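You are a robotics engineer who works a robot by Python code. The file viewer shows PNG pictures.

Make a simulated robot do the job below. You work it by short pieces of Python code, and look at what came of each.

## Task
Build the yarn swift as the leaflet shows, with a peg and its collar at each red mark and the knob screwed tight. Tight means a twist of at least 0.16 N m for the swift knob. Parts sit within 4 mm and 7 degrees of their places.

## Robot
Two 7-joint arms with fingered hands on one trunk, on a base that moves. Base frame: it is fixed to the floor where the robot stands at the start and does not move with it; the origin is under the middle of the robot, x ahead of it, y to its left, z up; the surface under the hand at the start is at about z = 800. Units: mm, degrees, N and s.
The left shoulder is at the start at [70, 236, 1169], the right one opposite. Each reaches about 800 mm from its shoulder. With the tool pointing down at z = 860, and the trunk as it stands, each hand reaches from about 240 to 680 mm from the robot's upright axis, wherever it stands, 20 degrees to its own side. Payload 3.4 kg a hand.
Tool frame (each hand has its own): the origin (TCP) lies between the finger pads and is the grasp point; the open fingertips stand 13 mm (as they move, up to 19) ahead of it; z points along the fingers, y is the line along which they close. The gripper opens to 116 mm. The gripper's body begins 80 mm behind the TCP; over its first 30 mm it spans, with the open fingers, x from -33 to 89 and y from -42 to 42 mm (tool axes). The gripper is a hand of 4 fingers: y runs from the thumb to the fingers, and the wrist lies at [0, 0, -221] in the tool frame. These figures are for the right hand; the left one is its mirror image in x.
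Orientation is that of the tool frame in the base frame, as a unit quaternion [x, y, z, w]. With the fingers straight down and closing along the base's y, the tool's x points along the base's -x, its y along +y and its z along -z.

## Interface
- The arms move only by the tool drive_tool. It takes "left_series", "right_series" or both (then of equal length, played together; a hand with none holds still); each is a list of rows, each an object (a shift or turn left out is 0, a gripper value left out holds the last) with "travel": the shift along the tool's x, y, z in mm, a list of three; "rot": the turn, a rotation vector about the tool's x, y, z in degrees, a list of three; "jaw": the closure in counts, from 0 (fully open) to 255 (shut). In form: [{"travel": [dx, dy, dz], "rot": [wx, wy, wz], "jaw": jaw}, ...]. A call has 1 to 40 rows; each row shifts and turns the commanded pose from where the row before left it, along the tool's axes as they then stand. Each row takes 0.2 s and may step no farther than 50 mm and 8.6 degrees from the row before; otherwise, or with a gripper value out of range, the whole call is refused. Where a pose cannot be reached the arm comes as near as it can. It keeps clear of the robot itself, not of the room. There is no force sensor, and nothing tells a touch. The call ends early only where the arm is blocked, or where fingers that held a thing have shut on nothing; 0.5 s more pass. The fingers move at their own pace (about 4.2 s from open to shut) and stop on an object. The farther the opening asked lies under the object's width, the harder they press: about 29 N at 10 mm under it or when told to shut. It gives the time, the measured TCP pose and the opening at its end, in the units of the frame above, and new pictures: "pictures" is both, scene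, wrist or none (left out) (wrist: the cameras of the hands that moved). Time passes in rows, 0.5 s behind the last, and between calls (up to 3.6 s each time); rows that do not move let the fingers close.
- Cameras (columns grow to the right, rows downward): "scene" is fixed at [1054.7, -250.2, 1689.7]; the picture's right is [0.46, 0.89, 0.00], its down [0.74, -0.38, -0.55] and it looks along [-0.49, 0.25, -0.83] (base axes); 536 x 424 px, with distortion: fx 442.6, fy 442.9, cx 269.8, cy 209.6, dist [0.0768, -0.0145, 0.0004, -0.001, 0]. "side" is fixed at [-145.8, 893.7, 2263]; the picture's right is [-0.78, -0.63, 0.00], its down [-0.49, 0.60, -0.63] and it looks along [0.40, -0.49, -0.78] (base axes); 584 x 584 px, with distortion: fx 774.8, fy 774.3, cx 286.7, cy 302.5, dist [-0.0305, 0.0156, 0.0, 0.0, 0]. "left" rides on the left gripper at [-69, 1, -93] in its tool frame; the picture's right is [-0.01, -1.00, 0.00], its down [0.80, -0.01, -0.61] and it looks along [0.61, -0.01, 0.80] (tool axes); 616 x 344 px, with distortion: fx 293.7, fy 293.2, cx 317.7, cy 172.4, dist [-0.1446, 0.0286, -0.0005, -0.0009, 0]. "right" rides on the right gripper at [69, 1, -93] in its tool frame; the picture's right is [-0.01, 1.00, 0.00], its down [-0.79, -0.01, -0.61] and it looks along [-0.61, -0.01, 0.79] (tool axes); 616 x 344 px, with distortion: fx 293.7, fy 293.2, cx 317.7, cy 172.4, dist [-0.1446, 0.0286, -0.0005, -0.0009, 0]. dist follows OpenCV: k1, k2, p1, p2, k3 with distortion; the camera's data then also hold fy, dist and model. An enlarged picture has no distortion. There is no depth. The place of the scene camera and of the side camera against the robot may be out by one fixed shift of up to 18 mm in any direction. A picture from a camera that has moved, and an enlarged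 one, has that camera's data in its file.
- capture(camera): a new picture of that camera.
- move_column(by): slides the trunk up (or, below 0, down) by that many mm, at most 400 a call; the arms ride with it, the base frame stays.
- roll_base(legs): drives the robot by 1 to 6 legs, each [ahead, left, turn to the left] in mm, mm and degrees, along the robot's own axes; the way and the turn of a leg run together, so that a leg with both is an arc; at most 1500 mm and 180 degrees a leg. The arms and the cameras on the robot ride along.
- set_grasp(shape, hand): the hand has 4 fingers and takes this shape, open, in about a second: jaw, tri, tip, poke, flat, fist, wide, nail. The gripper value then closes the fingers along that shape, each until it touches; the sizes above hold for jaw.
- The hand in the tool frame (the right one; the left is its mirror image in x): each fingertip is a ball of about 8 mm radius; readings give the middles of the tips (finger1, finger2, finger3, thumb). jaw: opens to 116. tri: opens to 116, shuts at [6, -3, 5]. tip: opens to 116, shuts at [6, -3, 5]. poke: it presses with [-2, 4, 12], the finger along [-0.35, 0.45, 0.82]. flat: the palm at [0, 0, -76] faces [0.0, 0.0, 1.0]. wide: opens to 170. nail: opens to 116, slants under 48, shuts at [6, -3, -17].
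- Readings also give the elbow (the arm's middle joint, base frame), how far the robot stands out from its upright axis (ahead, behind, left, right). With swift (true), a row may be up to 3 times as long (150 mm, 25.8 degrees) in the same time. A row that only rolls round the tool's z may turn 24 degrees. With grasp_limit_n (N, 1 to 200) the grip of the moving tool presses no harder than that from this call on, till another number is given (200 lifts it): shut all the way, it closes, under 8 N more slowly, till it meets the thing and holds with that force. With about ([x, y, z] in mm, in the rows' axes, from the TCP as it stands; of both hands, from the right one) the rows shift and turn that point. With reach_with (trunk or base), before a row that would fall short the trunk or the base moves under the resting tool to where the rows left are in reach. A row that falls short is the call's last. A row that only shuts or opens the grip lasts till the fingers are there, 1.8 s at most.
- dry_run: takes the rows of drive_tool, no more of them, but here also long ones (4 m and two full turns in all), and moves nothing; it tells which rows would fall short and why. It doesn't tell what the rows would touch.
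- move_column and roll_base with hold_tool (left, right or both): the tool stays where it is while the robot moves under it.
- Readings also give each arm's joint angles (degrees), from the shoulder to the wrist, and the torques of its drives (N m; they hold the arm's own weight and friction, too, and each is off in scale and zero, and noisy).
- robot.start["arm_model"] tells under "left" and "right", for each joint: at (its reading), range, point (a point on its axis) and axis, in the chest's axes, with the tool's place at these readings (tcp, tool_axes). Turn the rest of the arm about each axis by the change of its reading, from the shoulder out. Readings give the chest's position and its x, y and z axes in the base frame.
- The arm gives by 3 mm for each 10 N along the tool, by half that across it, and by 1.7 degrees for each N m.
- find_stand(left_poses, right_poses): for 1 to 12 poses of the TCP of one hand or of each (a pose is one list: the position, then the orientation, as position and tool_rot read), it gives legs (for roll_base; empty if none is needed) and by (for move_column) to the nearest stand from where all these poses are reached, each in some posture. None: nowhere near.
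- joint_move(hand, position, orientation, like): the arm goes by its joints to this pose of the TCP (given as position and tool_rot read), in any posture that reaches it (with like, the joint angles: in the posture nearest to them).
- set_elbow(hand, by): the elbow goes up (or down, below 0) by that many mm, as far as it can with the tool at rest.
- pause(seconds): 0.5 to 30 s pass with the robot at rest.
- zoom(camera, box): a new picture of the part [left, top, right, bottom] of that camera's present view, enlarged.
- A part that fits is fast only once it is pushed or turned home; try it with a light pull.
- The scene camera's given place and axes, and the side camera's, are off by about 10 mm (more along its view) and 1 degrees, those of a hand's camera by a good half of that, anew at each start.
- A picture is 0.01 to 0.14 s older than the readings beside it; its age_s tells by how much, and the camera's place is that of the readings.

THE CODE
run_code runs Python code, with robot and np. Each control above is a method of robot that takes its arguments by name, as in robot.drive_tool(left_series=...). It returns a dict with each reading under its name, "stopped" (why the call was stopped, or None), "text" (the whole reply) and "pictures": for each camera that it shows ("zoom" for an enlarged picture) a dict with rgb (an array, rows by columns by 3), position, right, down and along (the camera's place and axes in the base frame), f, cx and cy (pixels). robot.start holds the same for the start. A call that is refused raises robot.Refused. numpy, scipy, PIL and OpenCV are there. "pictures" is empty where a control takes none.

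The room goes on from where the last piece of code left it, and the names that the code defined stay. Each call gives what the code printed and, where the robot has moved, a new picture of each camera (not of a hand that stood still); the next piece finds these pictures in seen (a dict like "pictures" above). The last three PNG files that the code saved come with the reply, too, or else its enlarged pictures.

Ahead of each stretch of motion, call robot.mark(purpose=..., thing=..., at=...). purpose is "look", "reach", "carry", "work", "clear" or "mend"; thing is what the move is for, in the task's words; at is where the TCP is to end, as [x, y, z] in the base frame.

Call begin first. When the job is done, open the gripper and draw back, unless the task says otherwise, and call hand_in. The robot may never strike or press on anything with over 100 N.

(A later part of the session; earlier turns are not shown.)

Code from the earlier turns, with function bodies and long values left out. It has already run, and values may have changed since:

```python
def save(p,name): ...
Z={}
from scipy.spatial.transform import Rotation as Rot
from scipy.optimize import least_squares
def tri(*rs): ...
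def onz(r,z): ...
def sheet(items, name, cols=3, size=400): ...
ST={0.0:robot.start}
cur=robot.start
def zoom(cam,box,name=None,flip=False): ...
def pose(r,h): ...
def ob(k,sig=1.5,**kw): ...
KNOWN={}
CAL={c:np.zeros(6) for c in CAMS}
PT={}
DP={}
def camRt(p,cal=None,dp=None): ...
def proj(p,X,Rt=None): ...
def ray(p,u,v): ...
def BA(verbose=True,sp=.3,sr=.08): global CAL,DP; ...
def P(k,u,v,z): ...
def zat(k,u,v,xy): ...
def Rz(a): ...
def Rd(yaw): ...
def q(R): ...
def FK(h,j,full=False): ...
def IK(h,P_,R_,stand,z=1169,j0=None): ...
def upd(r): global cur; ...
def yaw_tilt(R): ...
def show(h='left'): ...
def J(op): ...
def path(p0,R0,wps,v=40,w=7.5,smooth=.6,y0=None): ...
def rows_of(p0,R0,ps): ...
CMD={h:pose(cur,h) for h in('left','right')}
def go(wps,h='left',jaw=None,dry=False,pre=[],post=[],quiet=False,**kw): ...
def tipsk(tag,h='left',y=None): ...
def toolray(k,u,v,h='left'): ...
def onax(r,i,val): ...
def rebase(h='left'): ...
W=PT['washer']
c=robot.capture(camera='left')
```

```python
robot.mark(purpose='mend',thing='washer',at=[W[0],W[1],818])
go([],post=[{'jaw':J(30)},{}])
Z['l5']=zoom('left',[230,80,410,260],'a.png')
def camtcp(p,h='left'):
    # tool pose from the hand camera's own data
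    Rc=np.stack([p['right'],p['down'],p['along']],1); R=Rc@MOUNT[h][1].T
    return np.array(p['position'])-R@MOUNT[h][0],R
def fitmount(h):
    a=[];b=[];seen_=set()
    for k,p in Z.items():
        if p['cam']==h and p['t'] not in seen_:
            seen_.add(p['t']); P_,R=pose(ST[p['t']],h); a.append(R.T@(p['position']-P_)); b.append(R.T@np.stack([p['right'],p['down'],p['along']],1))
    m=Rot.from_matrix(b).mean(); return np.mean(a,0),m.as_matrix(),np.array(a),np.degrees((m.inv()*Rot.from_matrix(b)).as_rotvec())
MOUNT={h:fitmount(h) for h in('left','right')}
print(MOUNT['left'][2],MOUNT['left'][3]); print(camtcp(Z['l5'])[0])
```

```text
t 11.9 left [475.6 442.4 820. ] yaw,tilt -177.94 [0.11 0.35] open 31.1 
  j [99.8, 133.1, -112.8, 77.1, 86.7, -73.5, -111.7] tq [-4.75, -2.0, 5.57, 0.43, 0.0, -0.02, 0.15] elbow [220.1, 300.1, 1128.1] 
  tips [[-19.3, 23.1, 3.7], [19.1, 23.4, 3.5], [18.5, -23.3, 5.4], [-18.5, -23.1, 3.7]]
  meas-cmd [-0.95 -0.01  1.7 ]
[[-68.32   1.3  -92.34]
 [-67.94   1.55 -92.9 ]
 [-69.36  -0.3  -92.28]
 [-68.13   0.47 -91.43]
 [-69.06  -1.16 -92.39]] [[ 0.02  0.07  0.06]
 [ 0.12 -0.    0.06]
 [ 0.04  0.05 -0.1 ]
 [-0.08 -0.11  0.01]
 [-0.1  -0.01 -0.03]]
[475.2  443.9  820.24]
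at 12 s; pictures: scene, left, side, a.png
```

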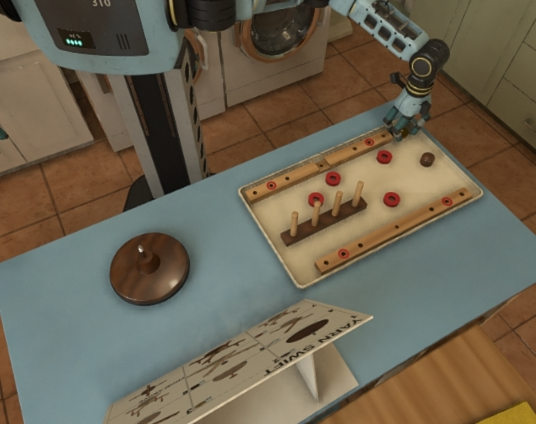

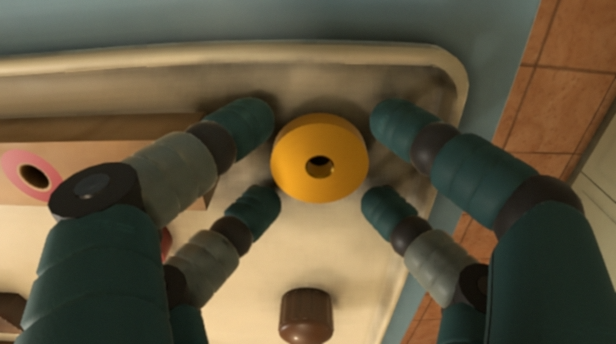

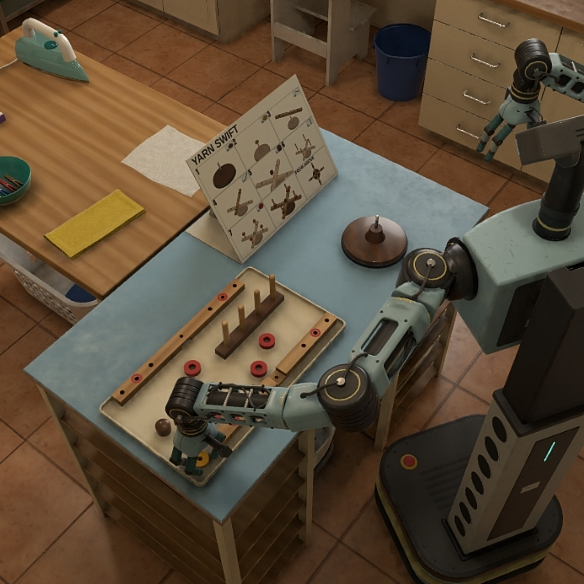

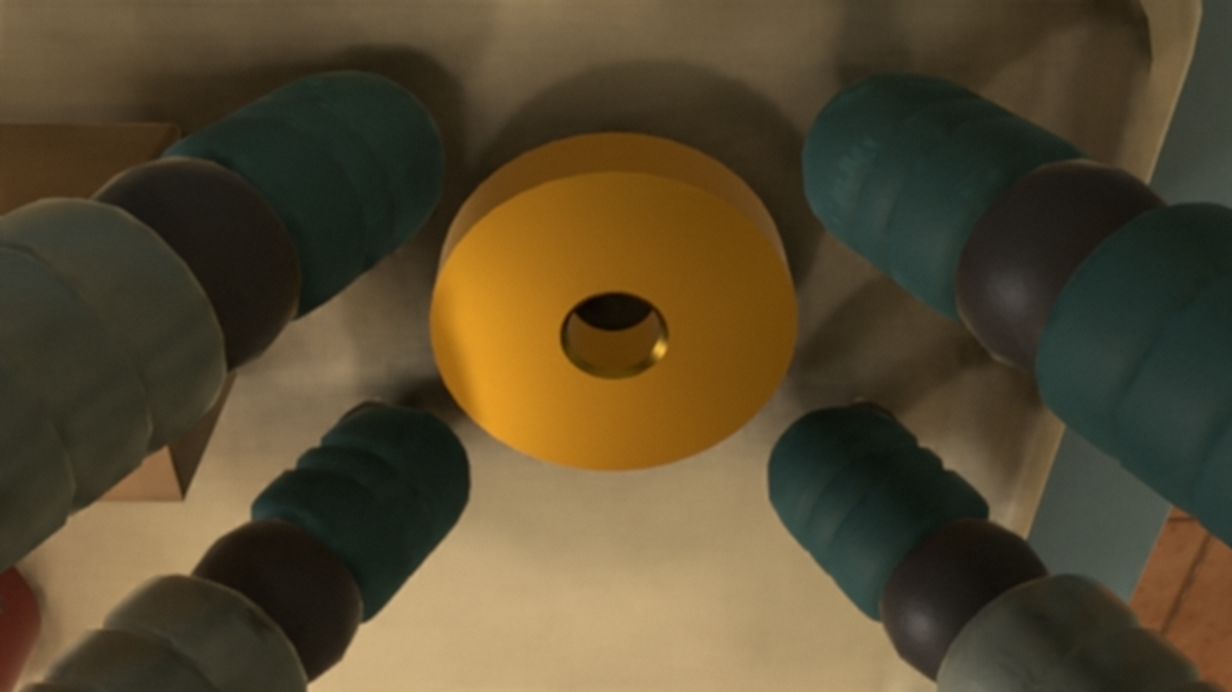

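```python
for x in (15,19,23): print(onax(toolray('l5',370,400),0,x),onax(toolray('l5',865,400),0,x),onax(toolray('l2',460,399),0,x))
def circ3(k,pts,r,n=(0,0,1),x0=None,tool=False):
    rs=[toolray(k,*uv) if tool else ray(k,*uv) for uv in pts]; n=np.array(n,float)
    def f(c):
        return [np.linalg.norm(o+d*np.dot(c-o,n)/np.dot(d,n)-c)-r for o,d in rs]
    d=np.mean([d for o,d in rs],0); ang=np.mean([np.linalg.norm(dd-d) for o,dd in rs])
    s=least_squares(f,rs[0][0]+d*r/ang); return s.x,np.abs(s.fun).max().round(2)
print(circ3('l5',[(612,171),(430,320),(797,322),(612,470),(480,217),(745,217)],18,tool=True))
sheet([('s10','scene',(403,128),16),('d13','side',(199,460),18),('l6','left',(268,200),29),('l7','left',(378,200),29)],'b.png',2,600)
```

```text
[15.   25.62 13.16] [ 15.   -29.09  13.57] [15.   26.39 13.83]
[19.   26.88 18.01] [ 19.   -30.68  18.44] [19.   27.63 18.7 ]
[23.   28.14 22.86] [ 23.   -32.26  23.31] [23.   28.86 23.56]
(array([ 1.55, -0.79,  6.98]), np.float64(0.1))
at 12 s; pictures: b.png
```

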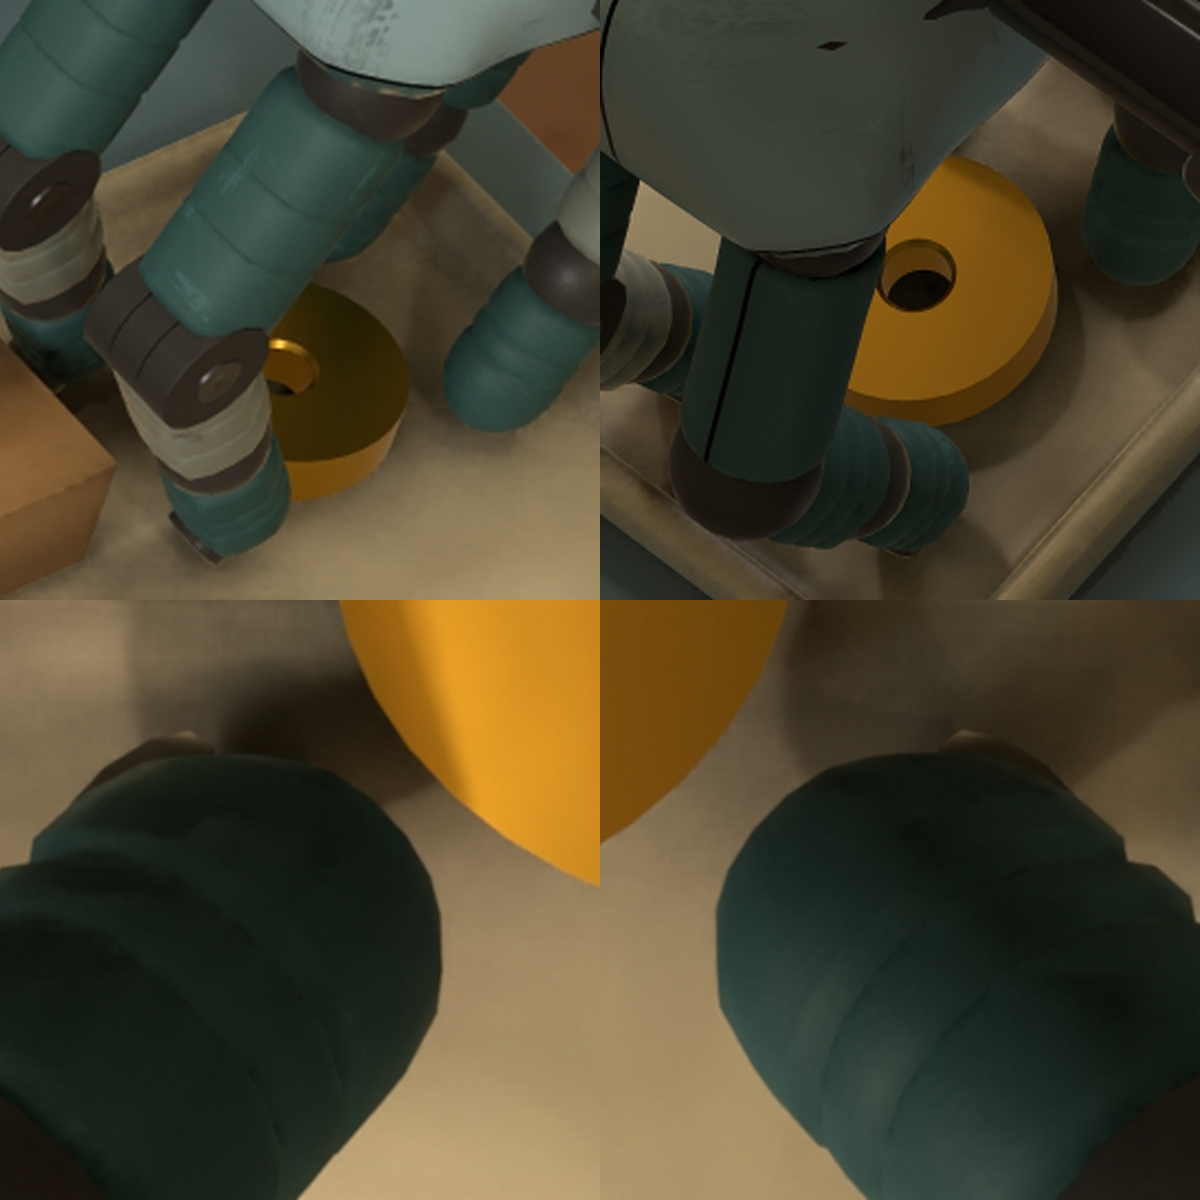

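```python
go([],post=[{'travel':[1.0,0,0],'jaw':255},{},{},{},{}],grasp_limit_n=4)
Z['l8']=zoom('left',[230,80,410,260],'a.png')
```

```text
t 14.5 left [475.8 441.3 821.1] yaw,tilt -177.94 [0.22 0.23] open 13.2 
  j [99.7, 133.0, -112.5, 77.2, 86.7, -73.7, -111.6] tq [-5.32, -1.51, 3.83, 0.43, -0.08, -0.22, 0.13] elbow [220.1, 300.1, 1128.1] 
  tips [[-18.8, 10.9, 2.9], [18.3, 10.9, 2.7], [19.3, -10.3, 2.1], [-17.4, -12.2, 4.8]]
  meas-cmd [-0.75 -1.11  2.8 ]
at 15 s; pictures: scene, left, side, a.png
```

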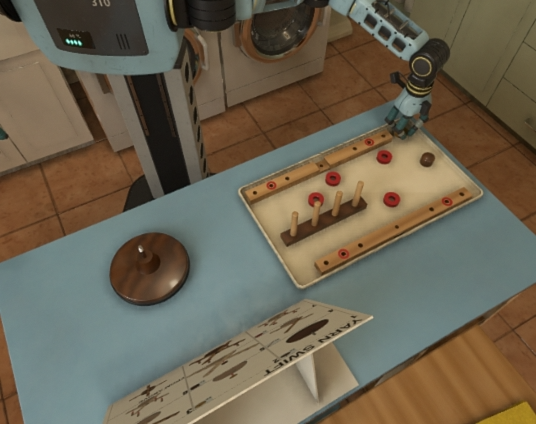

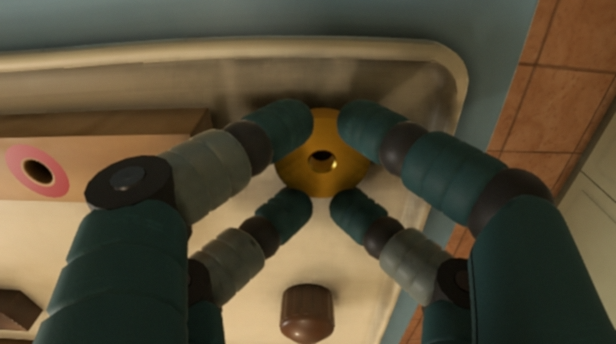

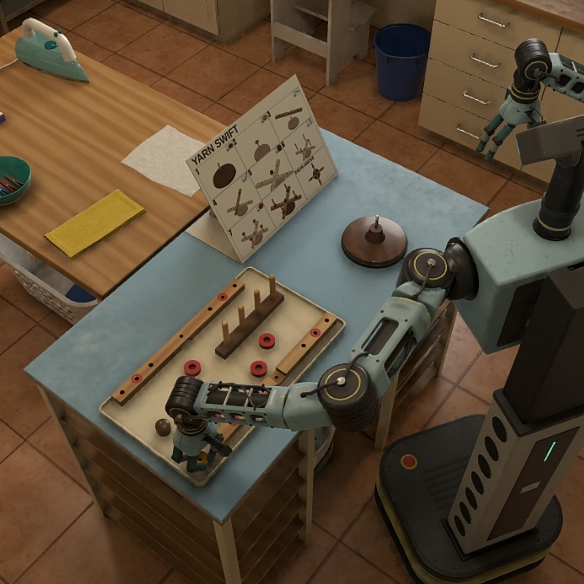

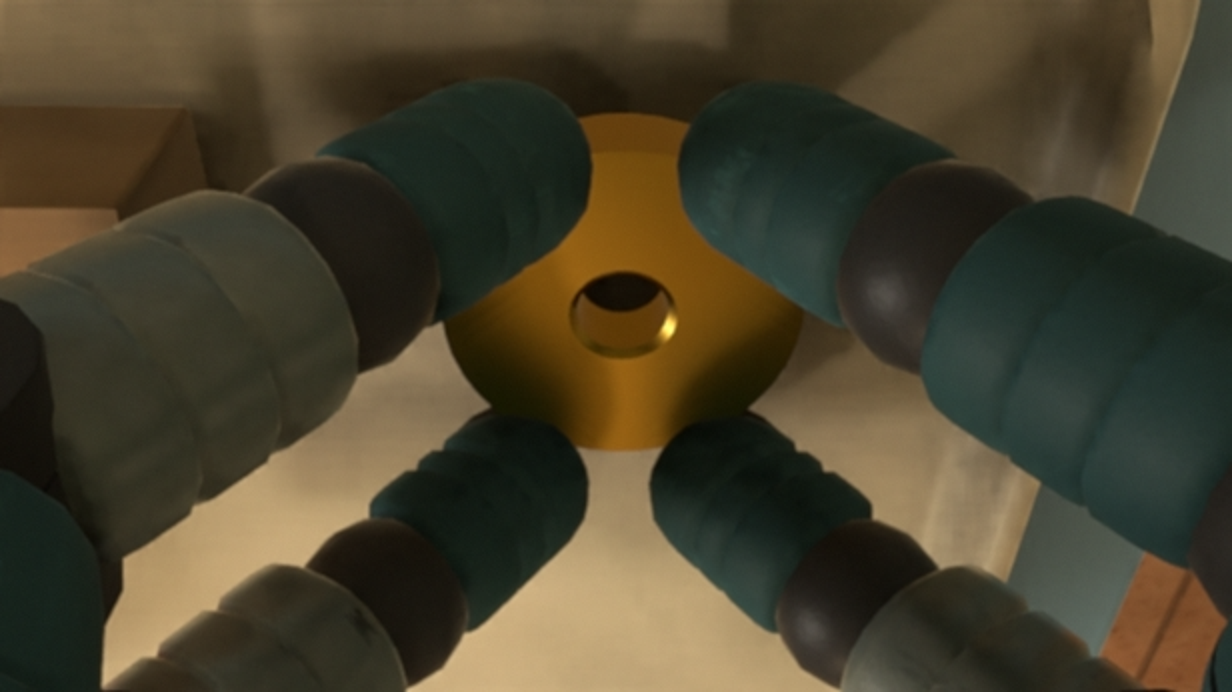

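```python
robot.mark(purpose='mend',thing='washer',at=[W[0]+4,W[1]+4,850])
CMD['left']=(CMD['left'][0]+CMD['left'][1]@[1.,0,0],CMD['left'][1])
go([([W[0]+1,W[1],832],-178,12),([W[0]+5,W[1]+4,850],-135)],jaw=J(30),quiet=True)
upd(robot.set_grasp(shape='nail',hand='left')); show()
go([],post=[{'jaw':J(46)},{},{},{}])
Z['l9']=zoom('left',[0,0,616,344],'a.png')
sheet([('s9','scene',(405,118),40),('d12','side',(197,450),48)],'b.png',2,600)
```

```text
t 17.7 left [481.1 446.3 851.9] yaw,tilt -135.08 [0.02 0.26] open 114.2 
  j [98.2, 133.3, -107.0, 78.0, 86.6, -78.3, -68.9] tq [-4.95, -1.55, 5.76, 0.94, -0.03, -0.03, 0.15] elbow [219.4, 298.0, 1140.1] 
  tips [[-18.4, 64.4, 4.9], [19.4, 64.3, 5.1], [19.2, -64.8, 5.0], [-19.4, -65.5, 5.3]]
t 19.9 left [481.1 446.3 851.9] yaw,tilt -135.08 [0.02 0.26] open 45.9 
  j [98.2, 133.3, -107.0, 78.0, 86.6, -78.3, -68.9] tq [-4.77, -1.85, 5.72, 0.9, -0.05, -0.02, 0.17] elbow [219.4, 298.0, 1140.1] 
  tips [[-19.2, 28.0, -14.0], [18.5, 28.8, -14.3], [19.3, -27.8, -14.3], [-19.5, -27.5, -13.7]]
  meas-cmd [-0.45 -0.11  1.9 ]
at 20 s; pictures: scene, left, side, a.png, b.png
```

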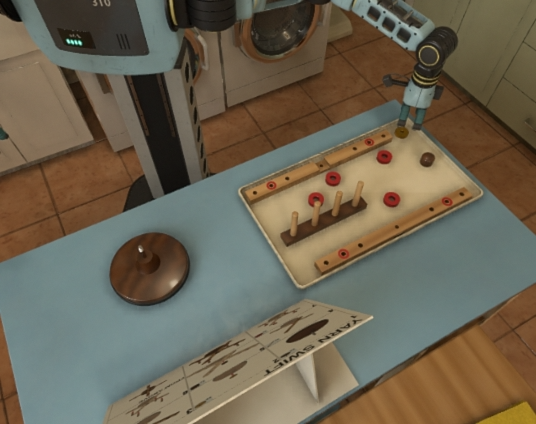

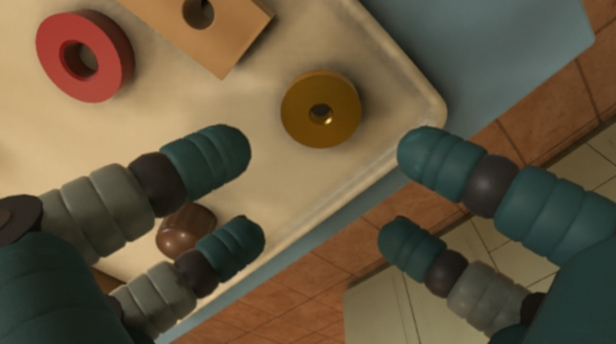

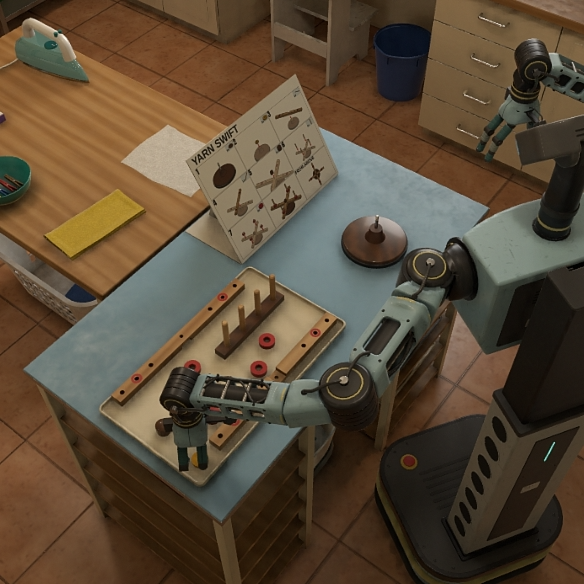

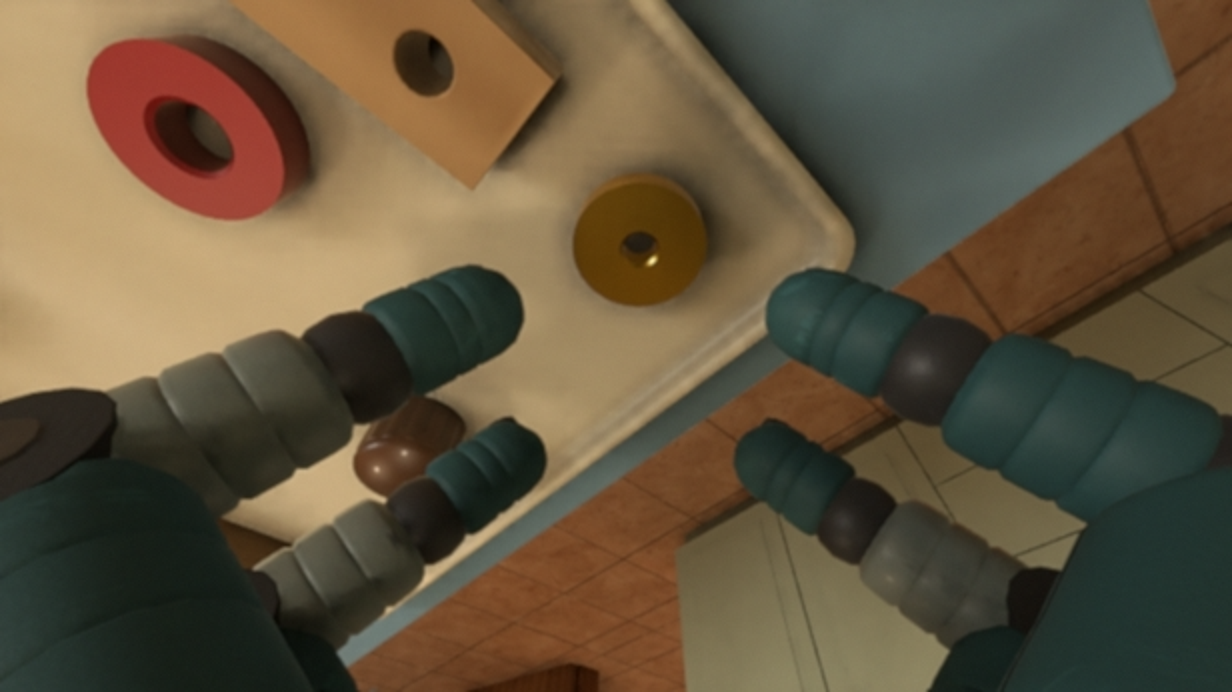

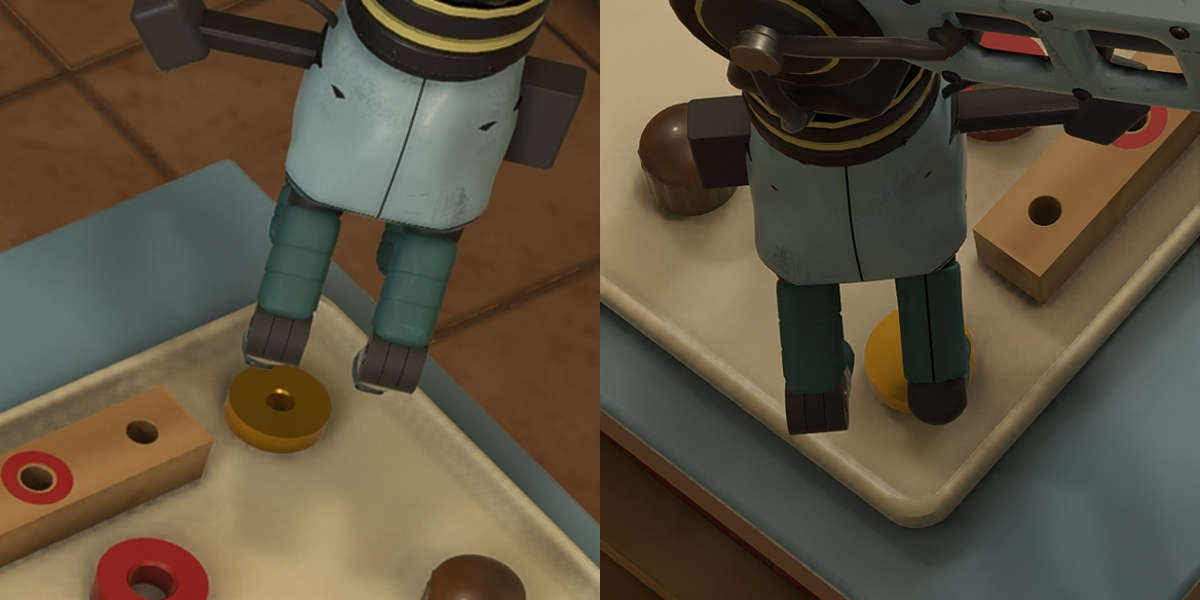

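```python
print('tips',onax(toolray('l9',474,314),0,-19),onax(toolray('l9',815,317),0,-19))
print('joints',onax(toolray('l9',357,367),0,-19),onax(toolray('l9',935,369),0,-19))
ob('l9',1.5,washer=(639,248),L3=(424,63),c1=(190,137)); ob('l9',3,T1=(1177,91))
print(P('l9',639,248,813),P('l9',424,63,824.76),P('l9',190,137,816.7))
BA(['washer','L3','c1','pin'],sp=.6,sr=.08); print(DP)
def vtcp(k,h='left'):
    p=Z[k] if isinstance(k,str) else k
    Rg=np.stack([p['right'],p['down'],p['along']],1); c=CAL[h]
    Rc,o=camRt(p); Rm=MOUNT[h][1]@Rot.from_rotvec(np.radians(c[3:])).as_matrix(); tm=MOUNT[h][0]+MOUNT[h][1]@c[:3]
    R=Rc@Rm.T; return o-R@tm,R
MOUNT={h:fitmount(h) for h in('left','right')}; print(MOUNT['left'][0],MOUNT['left'][2])
print(vtcp('l9')[0],yaw_tilt(vtcp('l9')[1]),camtcp(Z['l9'])[0],CMD['left'][0])
```

```text
tips [-19.    28.43 -12.14] [-19.   -27.4  -12.62]
joints [-19.    41.26 -25.86] [-19.   -40.44 -25.94]
[476.58 441.22 813.  ] [475.3  381.15 824.76] [527.19 351.1  816.7 ]
cost 34.0 211
scene [-0.15 -0.19 -0.64 -0.17  0.01 -0.47] [1.39 1.45 1.03 0.09 0.08 0.05]
side [ 2.53 -1.92  1.8  -0.66 -0.81 -0.08] [2.67 3.16 1.39 0.11 0.09 0.04]
left [-2.24 -1.93 13.41  0.28  0.55  0.18] [0.57 0.56 0.58 0.1  0.1  0.1 ]
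right [ 2.42  2.63  2.6   0.16 -0.22 -0.17] [0.86 1.   0.82 0.13 0.1  0.09]
washer [476.63 442.17 812.79] [0.42 0.39 0.71]
L3 [474.68 381.13 824.74] [0.36 0.35 0.48]
c1 [526.96 350.73 816.63] [0.46 0.41 0.52]
pin [ 555.01 -284.99  902.18] [0.55 0.49 0.58]
{('left', 0.0): array([-0.02, -0.53,  0.18,  0.01, -0.01,  0.01]), ('left', 2.3): array([ 0.54,  0.05, -0.  ,  0.02,  0.02, -0.  ]), ('left', 7.7): array([-0.92,  0.24,  0.33, -0.03, -0.01, -0.  ]), ('left', 19.9): array([ 0.21,  0.16, -0.42, -0.  ,  0.01,  0.01]), ('right', 0.0): array([ 0.26,  0.48, -0.18, -0.03,  0.03,  0.04]), ('right', 2.3): array([-0.2 , -0.41,  0.2 ,  0.03, -0.03, -0.05])}
[-68.69   0.16 -92.11] [[-68.32   1.3  -92.34]
 [-67.94   1.55 -92.9 ]
 [-69.36  -0.3  -92.28]
 [-68.13   0.47 -91.43]
 [-69.06  -1.16 -92.39]
 [-68.68  -1.14 -92.63]
 [-69.35   0.42 -90.8 ]]
[480.68 445.32 850.88] (np.float64(-135.25), array([-0.13,  0.28])) [480.92 445.25 850.44] [481.55 446.41 850.  ]
at 20 s; pictures: none, as the robot has not moved
```

```python
for x in (14,16,18):
    print(x,'l8 nails',onax(toolray('l8',497,409),0,x),onax(toolray('l8',748,410),0,x),'l9',onax(toolray('l9',511,417),0,x),onax(toolray('l9',770,419),0,x))
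print('l8 tips',onax(toolray('l8',503,168),0,-19),onax(toolray('l8',768,170),0,-19),onax(toolray('l8',520,484),0,19),onax(toolray('l8',718,485),0,19))
print('l8 joints',onax(toolray('l8',330,268),0,-19),onax(toolray('l8',942,268),0,-19),onax(toolray('l8',392,595),0,19))
print(circ3('l8',[(622,151),(444,318),(803,318),(622,450),(490,405),(755,405)],18,tool=True))
sheet([('x1','left',(252,232),29),('x2','left',(392,232),29),('x3','scene',(408,122),14),('x4','side',(192,462),16)],'b.png',2,600)
```

```text
14 l8 nails [14.   11.42 10.26] [ 14.   -15.74  10.28] l9 [14.   28.55 -3.2 ] [ 14.   -28.87  -3.73]
16 l8 nails [16.   11.69 12.65] [ 16.   -16.18  12.67] l9 [16.   29.23 -1.22] [ 16.   -29.68  -1.76]
18 l8 nails [18.   11.97 15.05] [ 18.   -16.62  15.07] l9 [18.   29.9   0.76] [ 18.   -30.49   0.21]
l8 tips [-19.     8.73   2.34] [-19.   -13.6    2.32] [19.    8.76  3.86] [ 19.   -12.28   3.82]
l8 joints [-19.    20.19 -13.4 ] [-19.  -24.5 -12.9] [ 19.    20.05 -11.33]
(array([ 0.52, -1.98,  8.63]), np.float64(0.16))
at 20 s; pictures: b.png
```

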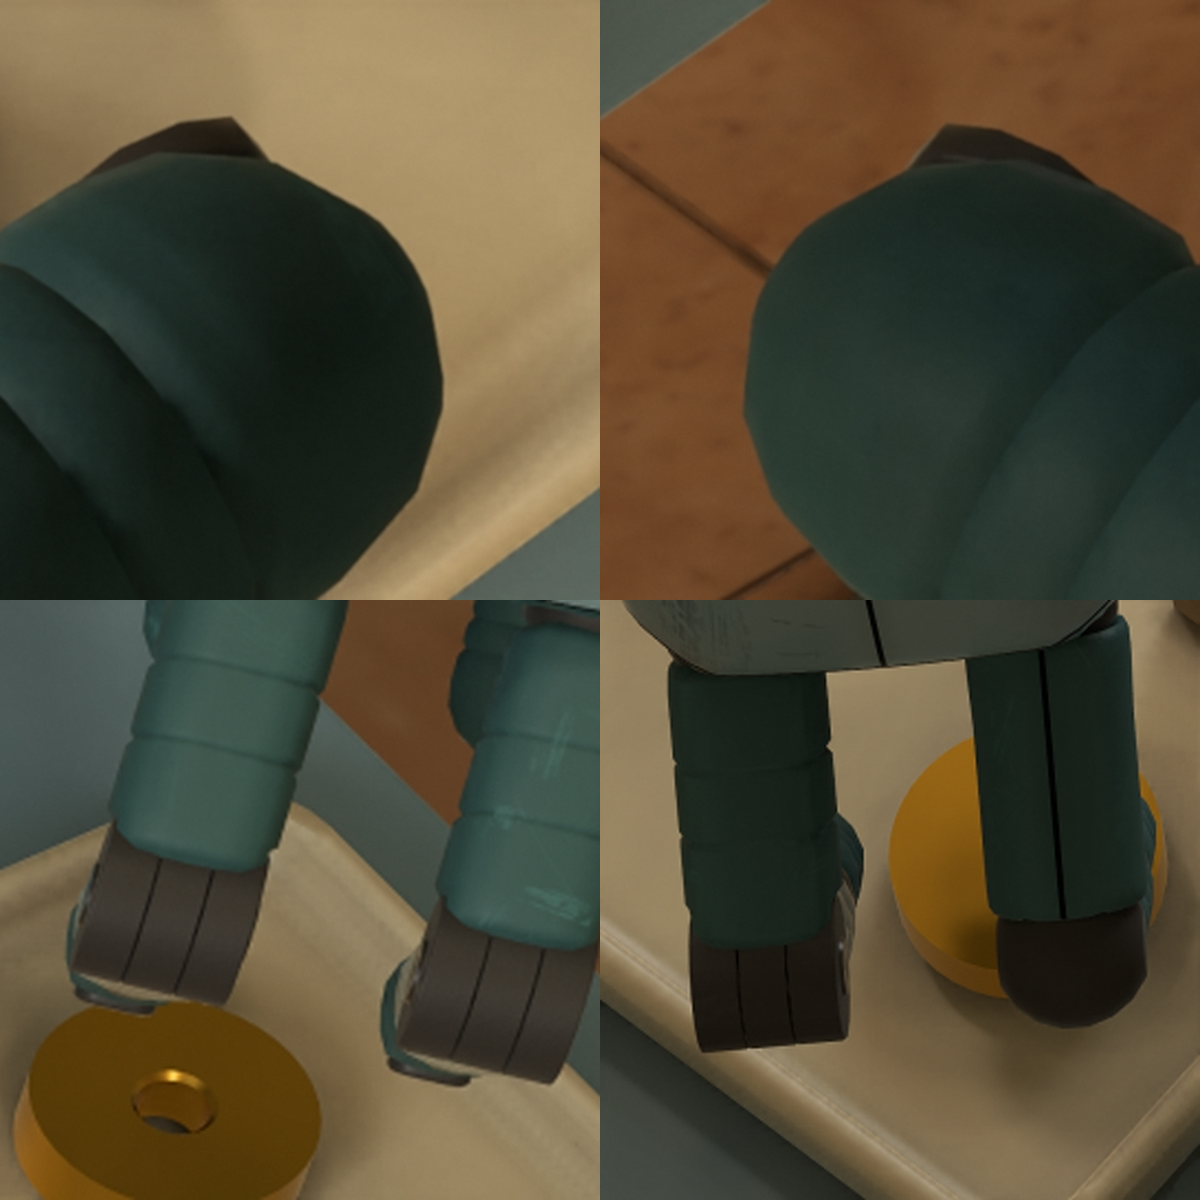

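```python
def shift(d,h='left'): CMD[h]=(CMD[h][0]+np.array(d,float),CMD[h][1])
shift([-.7,-.8,1.2]); W=PT['washer']
robot.mark(purpose='reach',thing='washer',at=[W[0],W[1],798])
go([([W[0],W[1]-.3,822],-95),([W[0],W[1]-.3,797.5],-95,10)],jaw=J(36),post=[{}])
Z['l10']=zoom('left',[230,100,410,280],'a.png')
```

```text
t 22.3 left [475.2 441.3 797.3] yaw,tilt -94.94 [0.25 0.23] open 35.1 
  j [104.2, 132.8, -116.7, 75.1, 84.3, -72.0, -29.0] tq [-5.48, -2.11, 4.69, 1.16, 0.05, -0.19, 0.18] elbow [226.5, 296.6, 1114.0] 
  tips [[-18.5, 25.3, -16.1], [18.6, 25.0, -16.9], [19.1, -25.2, -17.2], [-19.1, -25.2, -17.2]]
  meas-cmd [-1.43 -0.57 -0.2 ]
at 22 s; pictures: scene, left, side, a.png
```

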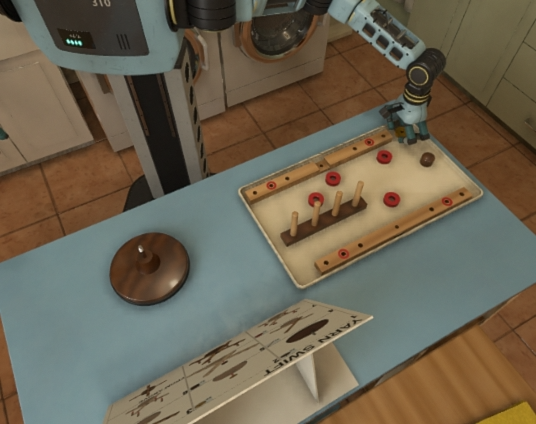

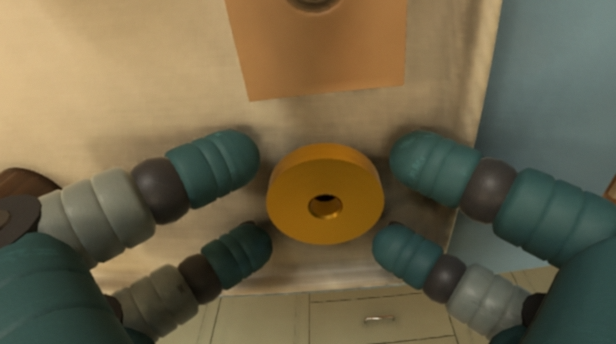

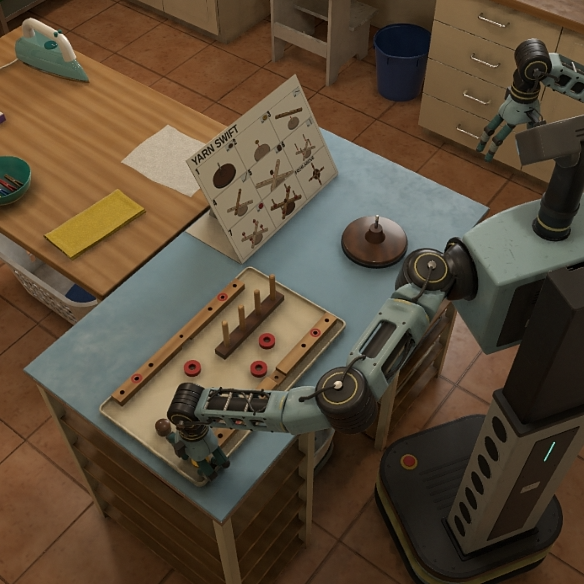

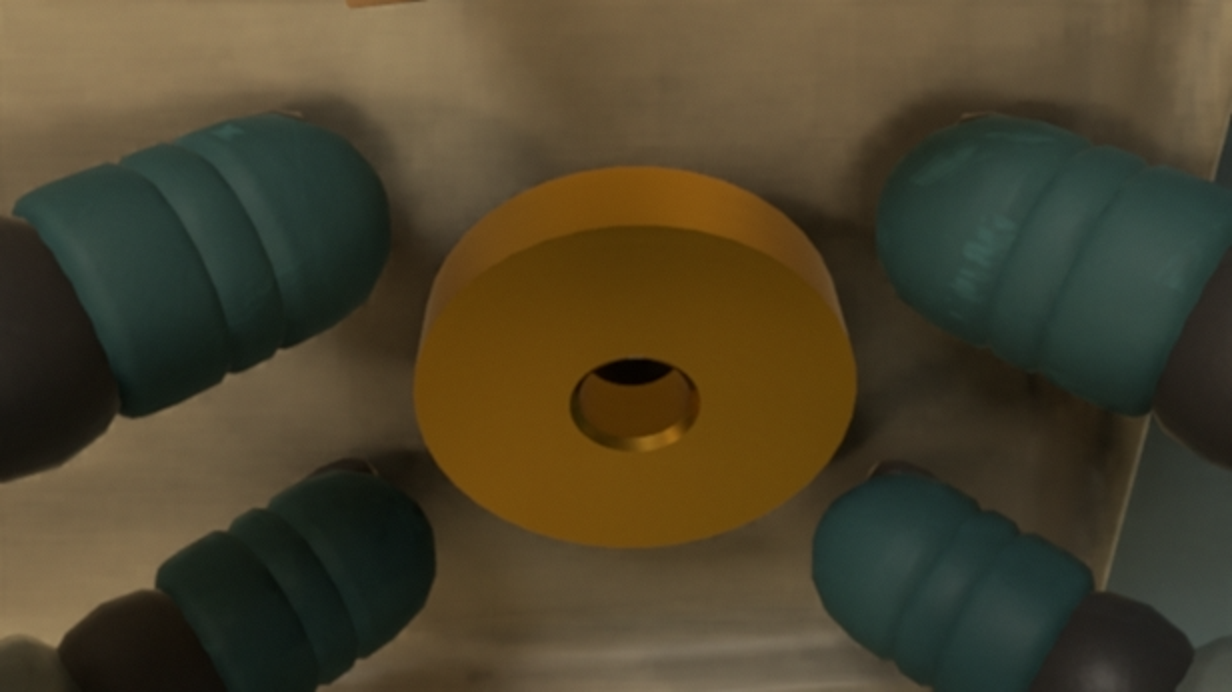

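```python
print(circ3('l10',[(635,226),(414,385),(857,383),(635,548)],18,tool=True))
go([],post=[{'jaw':255},{},{}],grasp_limit_n=5)
Z['l11']=zoom('left',[230,100,410,280],'a.png')
```

```text
(array([  2.97,  -0.47, -16.  ]), np.float64(0.09))
t 24.1 left [477.5 442.8 797.3] yaw,tilt -94.94 [0.25 0.23] open 13.8 
  j [104.3, 132.6, -116.9, 74.8, 84.4, -72.0, -29.2] tq [-4.66, -3.0, 5.37, 0.7, 0.01, -0.07, 0.19] elbow [226.5, 296.6, 1114.0] 
  tips [[-19.2, 15.6, -18.6], [19.5, 15.2, -17.6], [19.1, -15.4, -17.2], [-18.8, -14.0, -17.7]]
  meas-cmd [ 0.87  0.93 -0.2 ]
at 24 s; pictures: scene, left, side, a.png
```

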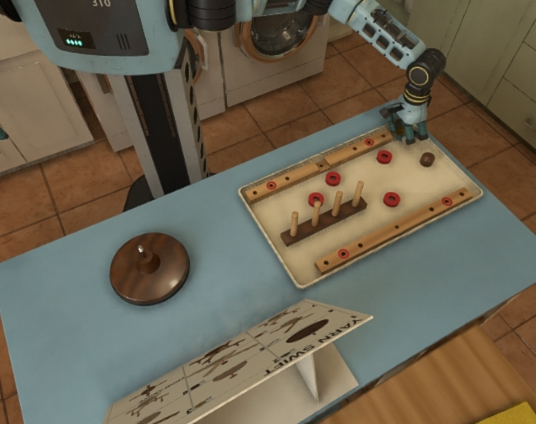

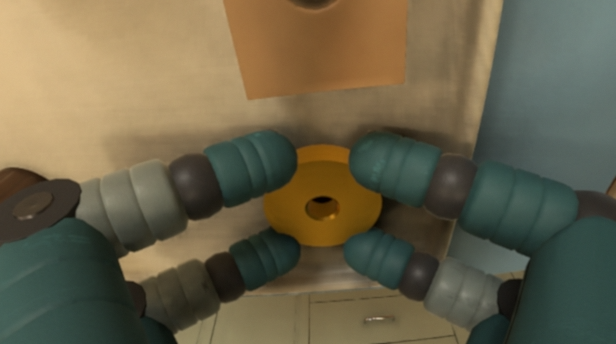

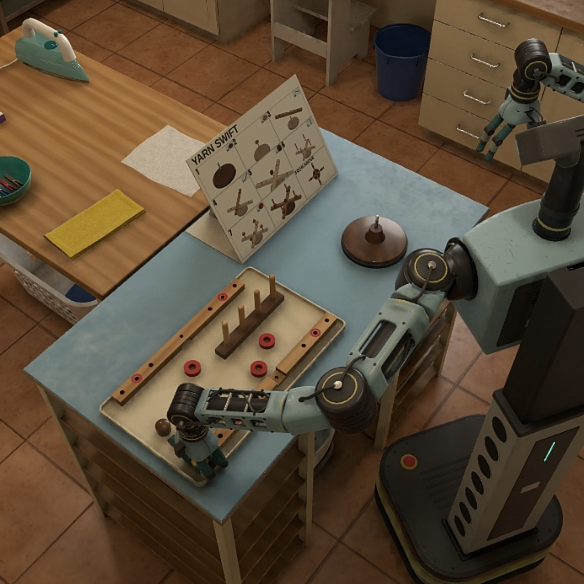

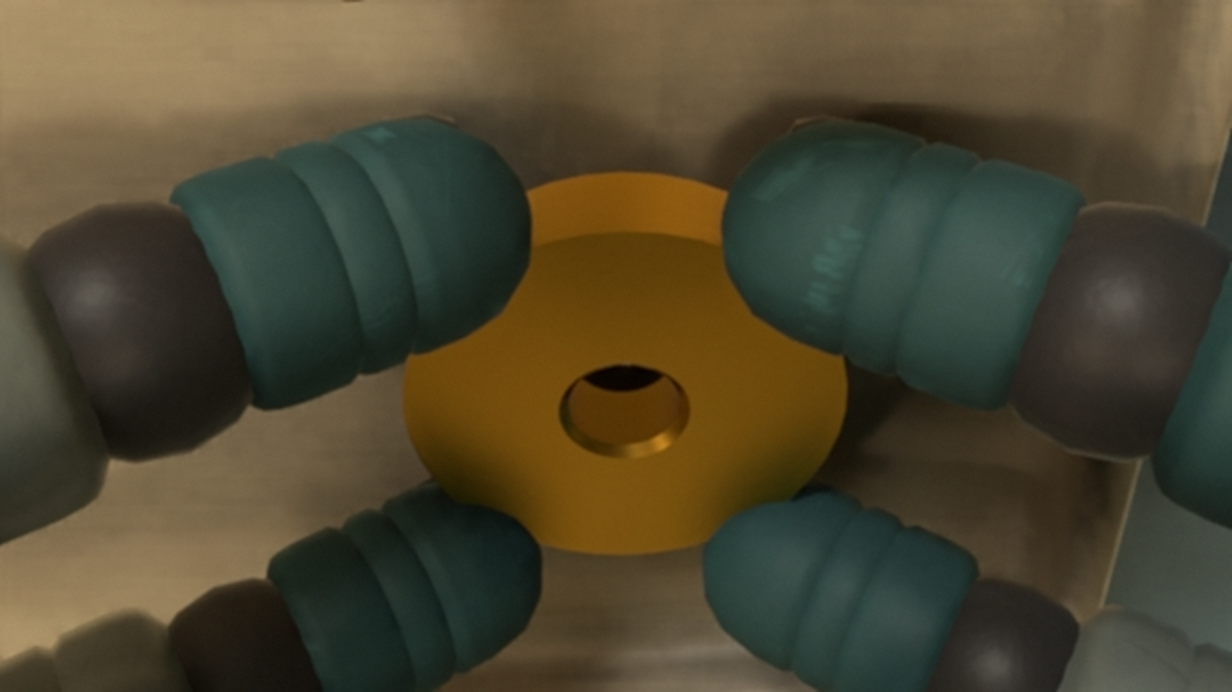

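```python
robot.mark(purpose='carry',thing='washer',at=[*PT['pin'][:2],855])
go([(CMD['left'][0]+[0,0,36],-95)],v=8)
Z['l12']=zoom('left',[230,100,410,280],'a.png')
sheet([('s9','scene',(405,122),25),('d12','side',(197,452),30)],'b.png',2,600)
```

```text
STOPPED: stopped in row 6 (left hand): the held thing left the tool; the commanded pose is now the measured one
time_s: 25.8
left_position: [476.1, 442.6, 832.1]
left_tool_rot: [0.738, 0.675, 0.0, -0.003]
left_opening: 0.2
left_shape: nail
left_fingertips: [[-19.6, 6.6, -17.1], [18.3, 8.3, -18.6], [18.9, -6.2, -16.8], [-19.9, -6.9, -17.1]]
left_joint angles: [100.0, 134.0, -110.0, 78.6, 85.3, -76.1, -28.2]
left_joint torques: [-5.57, -1.85, 5.87, 0.57, 0.0, -0.12, 0.14]
left_elbow: [216.5, 297.5, 1129.4]
right_position: [347.0, -482.6, 1105.0]
right_tool_rot: [0.262, 0.965, -0.001, -0.002]
right_opening: 116.0
right_shape: jaw
right_fingertips: [[19.6, 66.1, 5.2], [-19.1, 65.9, 4.6], [-18.7, -65.5, 4.8]
t 25.8 left [476.1 442.6 832.1] yaw,tilt -95.11 [0.25 0.23] open 0.2 
  j [100.0, 134.0, -110.0, 78.6, 85.3, -76.1, -28.2] tq [-5.57, -1.85, 5.87, 0.57, 0.0, -0.12, 0.14] elbow [216.5, 297.5, 1129.4] 
  tips [[-19.6, 6.6, -17.1], [18.3, 8.3, -18.6], [18.9, -6.2, -16.8], [-19.9, -6.9, -17.1]]
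  meas-cmd [0. 0. 0.]
at 26 s; pictures: scene, left, side, a.png, b.png
```

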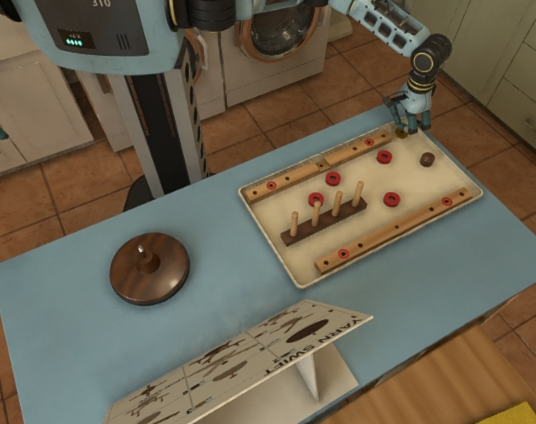

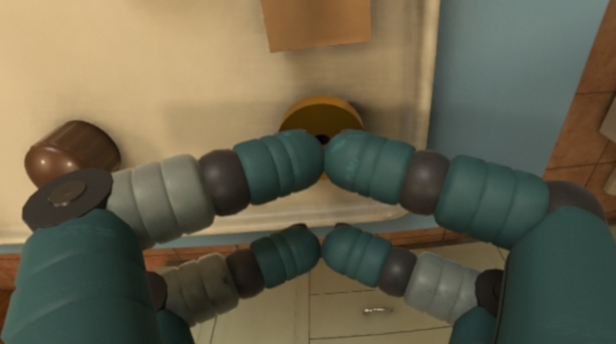

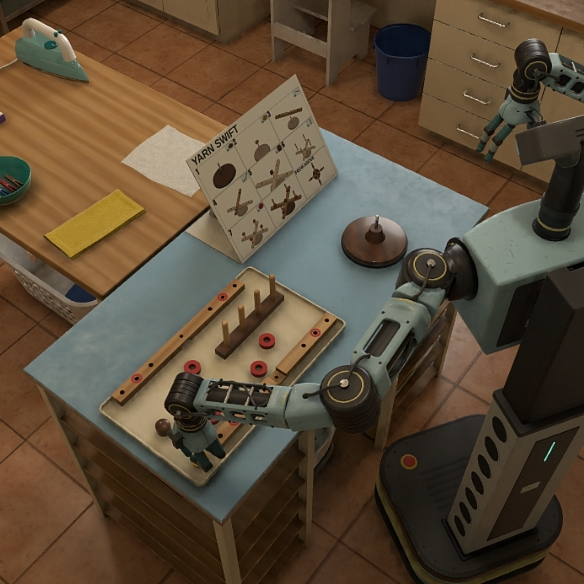

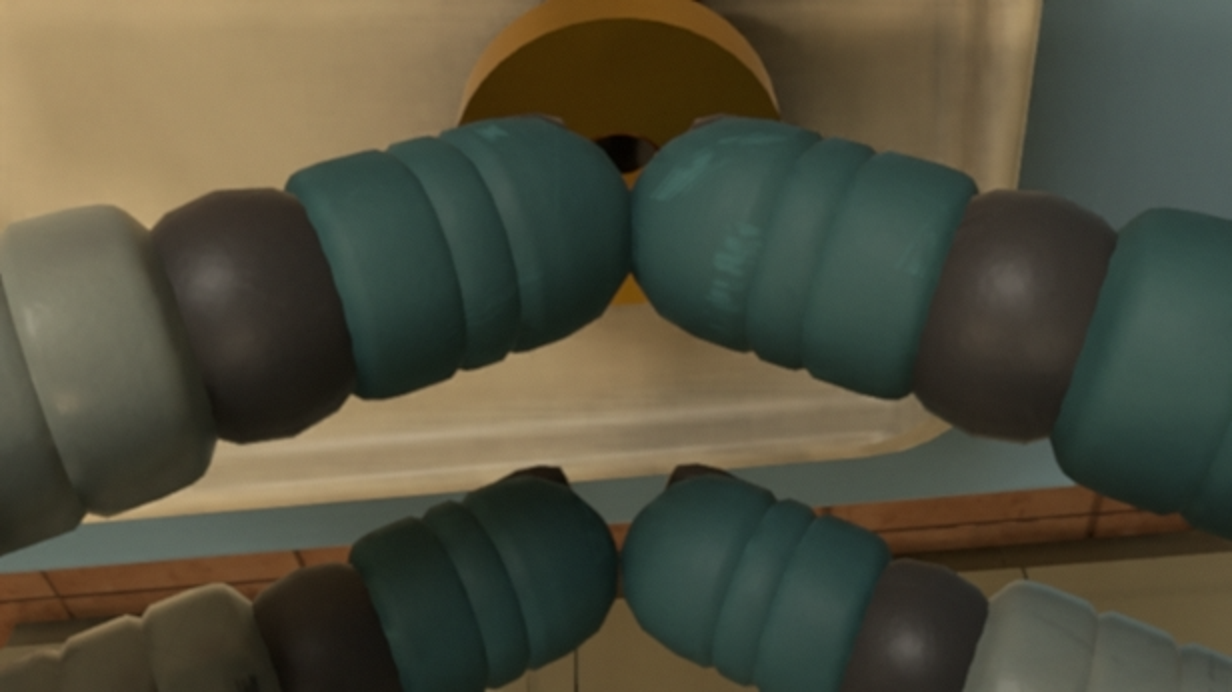

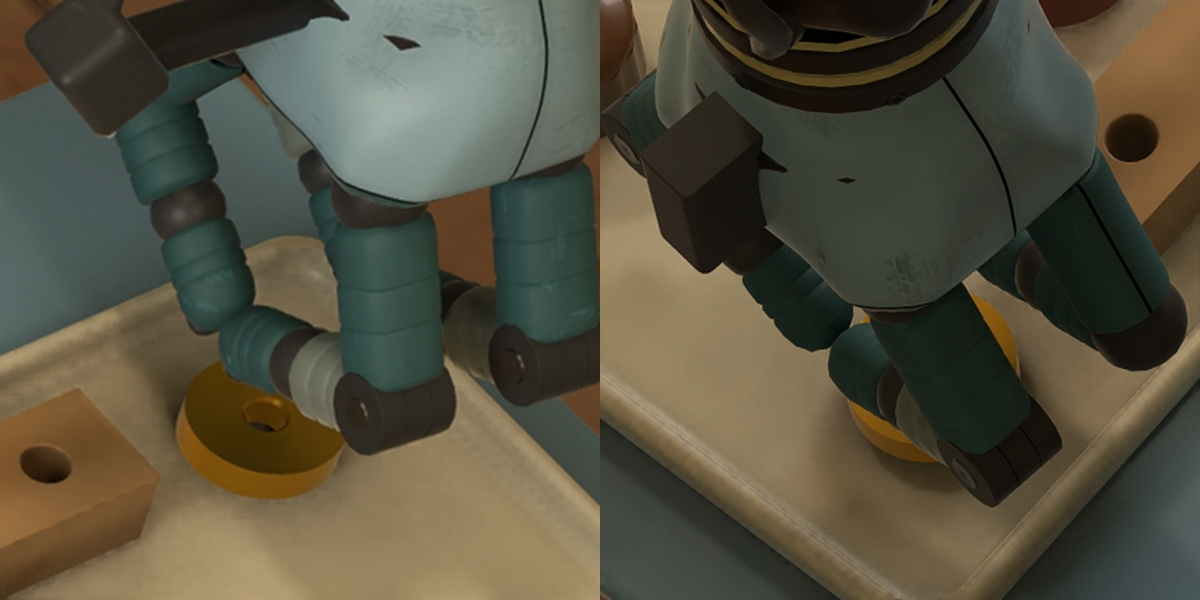

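```python
MOUNT={h:fitmount(h) for h in('left','right')}; print(MOUNT['left'][0],MOUNT['left'][2].std(0),MOUNT['left'][3].std(0))
def toolRt(h='left',cal=None):
    c=(CAL if cal is None else cal)[h]
    return MOUNT[h][1]@Rot.from_rotvec(np.radians(c[3:])).as_matrix(), MOUNT[h][0]+MOUNT[h][1]@c[:3]
def toolray(k,u,v,h='left'):
    p=Z[k] if isinstance(k,str) else k
    s=p['s']; u=(u+.5)/s-.5; v=(v+.5)/s-.5
    R,o=toolRt(p['cam']); d=R@np.array([(u-p['cx'])/p['f'],(v-p['cy'])/p['f'],1]); return o,d/np.linalg.norm(d)
print(toolRt()[1])
for k,pts in [('l2',[(447,230),(477,453),(785,453),(829,233)]),('l5',[(350,163),(398,478),(841,478),(897,166)]),('l8',[(503,168),(520,484),(718,485),(768,170)]),('l10',[(277,228),(351,556),(898,558),(992,230)]),('l11',[(417,233),(457,570),(790,572),(836,235)]),('l12',[(518,232),(531,565),(708,566),(745,234)])]:
    print(k,[onax(toolray(k,*uv),0,x) for uv,x in zip(pts,[-19,19,19,-19])],'\n    ',ST[Z[k]['t']]['left_fingertips'])
for k,pts in [('l5',[(612,171),(430,320),(797,322),(612,470)]),('l8',[(622,151),(444,318),(803,318),(622,450)]),('l10',[(635,226),(414,385),(857,383),(635,548)]),('l11',[(625,232),(404,392),(848,390),(625,555)])]:
    c=circ3(k,pts,18,tool=True); P_,R=pose(ST[Z[k]['t']],'left'); P2,R2=camtcp(Z[k]); print(k,c,P_+R@c[0],P2+R2@c[0])
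c=circ3('l10',[(635,226),(414,385),(857,383),(635,548)],18,tool=True)[0]
print('washer bottom',onax(toolray('l10',635,166),0,c[0]-18),c)
```

```text
[-68.19   0.17 -92.25] [0.95 0.88 0.66] [0.09 0.1  0.08]
[-61.58   2.36 -80.42]
l2 [array([-19.  ,  22.25,   3.32]), array([19.  , 22.74,  4.85]), array([ 19.  , -24.03,   5.08]), array([-19.  , -23.73,   3.28])] 
     [[-19.4, 22.3, 5.0], [18.7, 23.1, 4.6], [19.1, -22.2, 5.0], [-19.3, -23.4, 5.3]]
l5 [array([-19.  ,  22.59,   2.63]), array([19.  , 22.76,  4.72]), array([ 19.  , -24.39,   4.95]), array([-19.  , -23.37,   2.82])] 
     [[-19.3, 23.1, 3.7], [19.1, 23.4, 3.5], [18.5, -23.3, 5.4], [-18.5, -23.1, 3.7]]
l8 [array([-19.  ,   9.77,   1.93]), array([19.  ,  9.79,  3.87]), array([ 19.  , -11.14,   3.81]), array([-19.  , -12.35,   1.93])] 
     [[-18.8, 10.9, 2.9], [18.3, 10.9, 2.7], [19.3, -10.3, 2.1], [-17.4, -12.2, 4.8]]
l10 [array([-19.  ,  23.79, -18.65]), array([ 19.  ,  24.07, -16.02]), array([ 19.  , -25.89, -16.17]), array([-19.  , -25.31, -18.41])] 
     [[-18.5, 25.3, -16.1], [18.6, 25.0, -16.9], [19.1, -25.2, -17.2], [-19.1, -25.2, -17.2]]
l11 [array([-19.  ,  14.19, -19.15]), array([ 19.  ,  14.28, -17.57]), array([ 19.  , -15.75, -17.75]), array([-19.  , -14.38, -19.11])] 
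     [[-19.2, 15.6, -18.6], [19.5, 15.2, -17.6], [19.1, -15.4, -17.2], [-18.8, -14.0, -17.7]]
l12 [array([-19.  ,   7.35, -18.96]), array([ 19.  ,   7.65, -17.  ]), array([ 19.  ,  -8.39, -17.09]), array([-19.  ,  -8.16, -19.05])] 
     [[-19.6, 6.6, -17.1], [18.3, 8.3, -18.6], [18.9, -6.2, -16.8], [-19.9, -6.9, -17.1]]
l5 (array([1.83, 0.15, 6.97]), np.float64(0.01)) [477.39 442.33 813.02] [476.73 443.71 813.36]
l8 (array([ 1.1 , -0.9 ,  9.42]), np.float64(0.03)) [476.83 442.27 811.68] [476.38 443.34 812.11]
l10 (array([  1.  ,  -1.34, -15.11]), np.float64(0.07)) [474.01 442.35 812.42] [475.04 444.2  813.36]
l11 (array([  1.14,  -0.56, -15.76]), np.float64(0.02)) [477.1  443.92 813.07] [476.78 444.8  812.93]
washer bottom [-17.    -1.05  -6.93] [  1.    -1.34 -15.11]
at 26 s; pictures: none, as the robot has not moved
```

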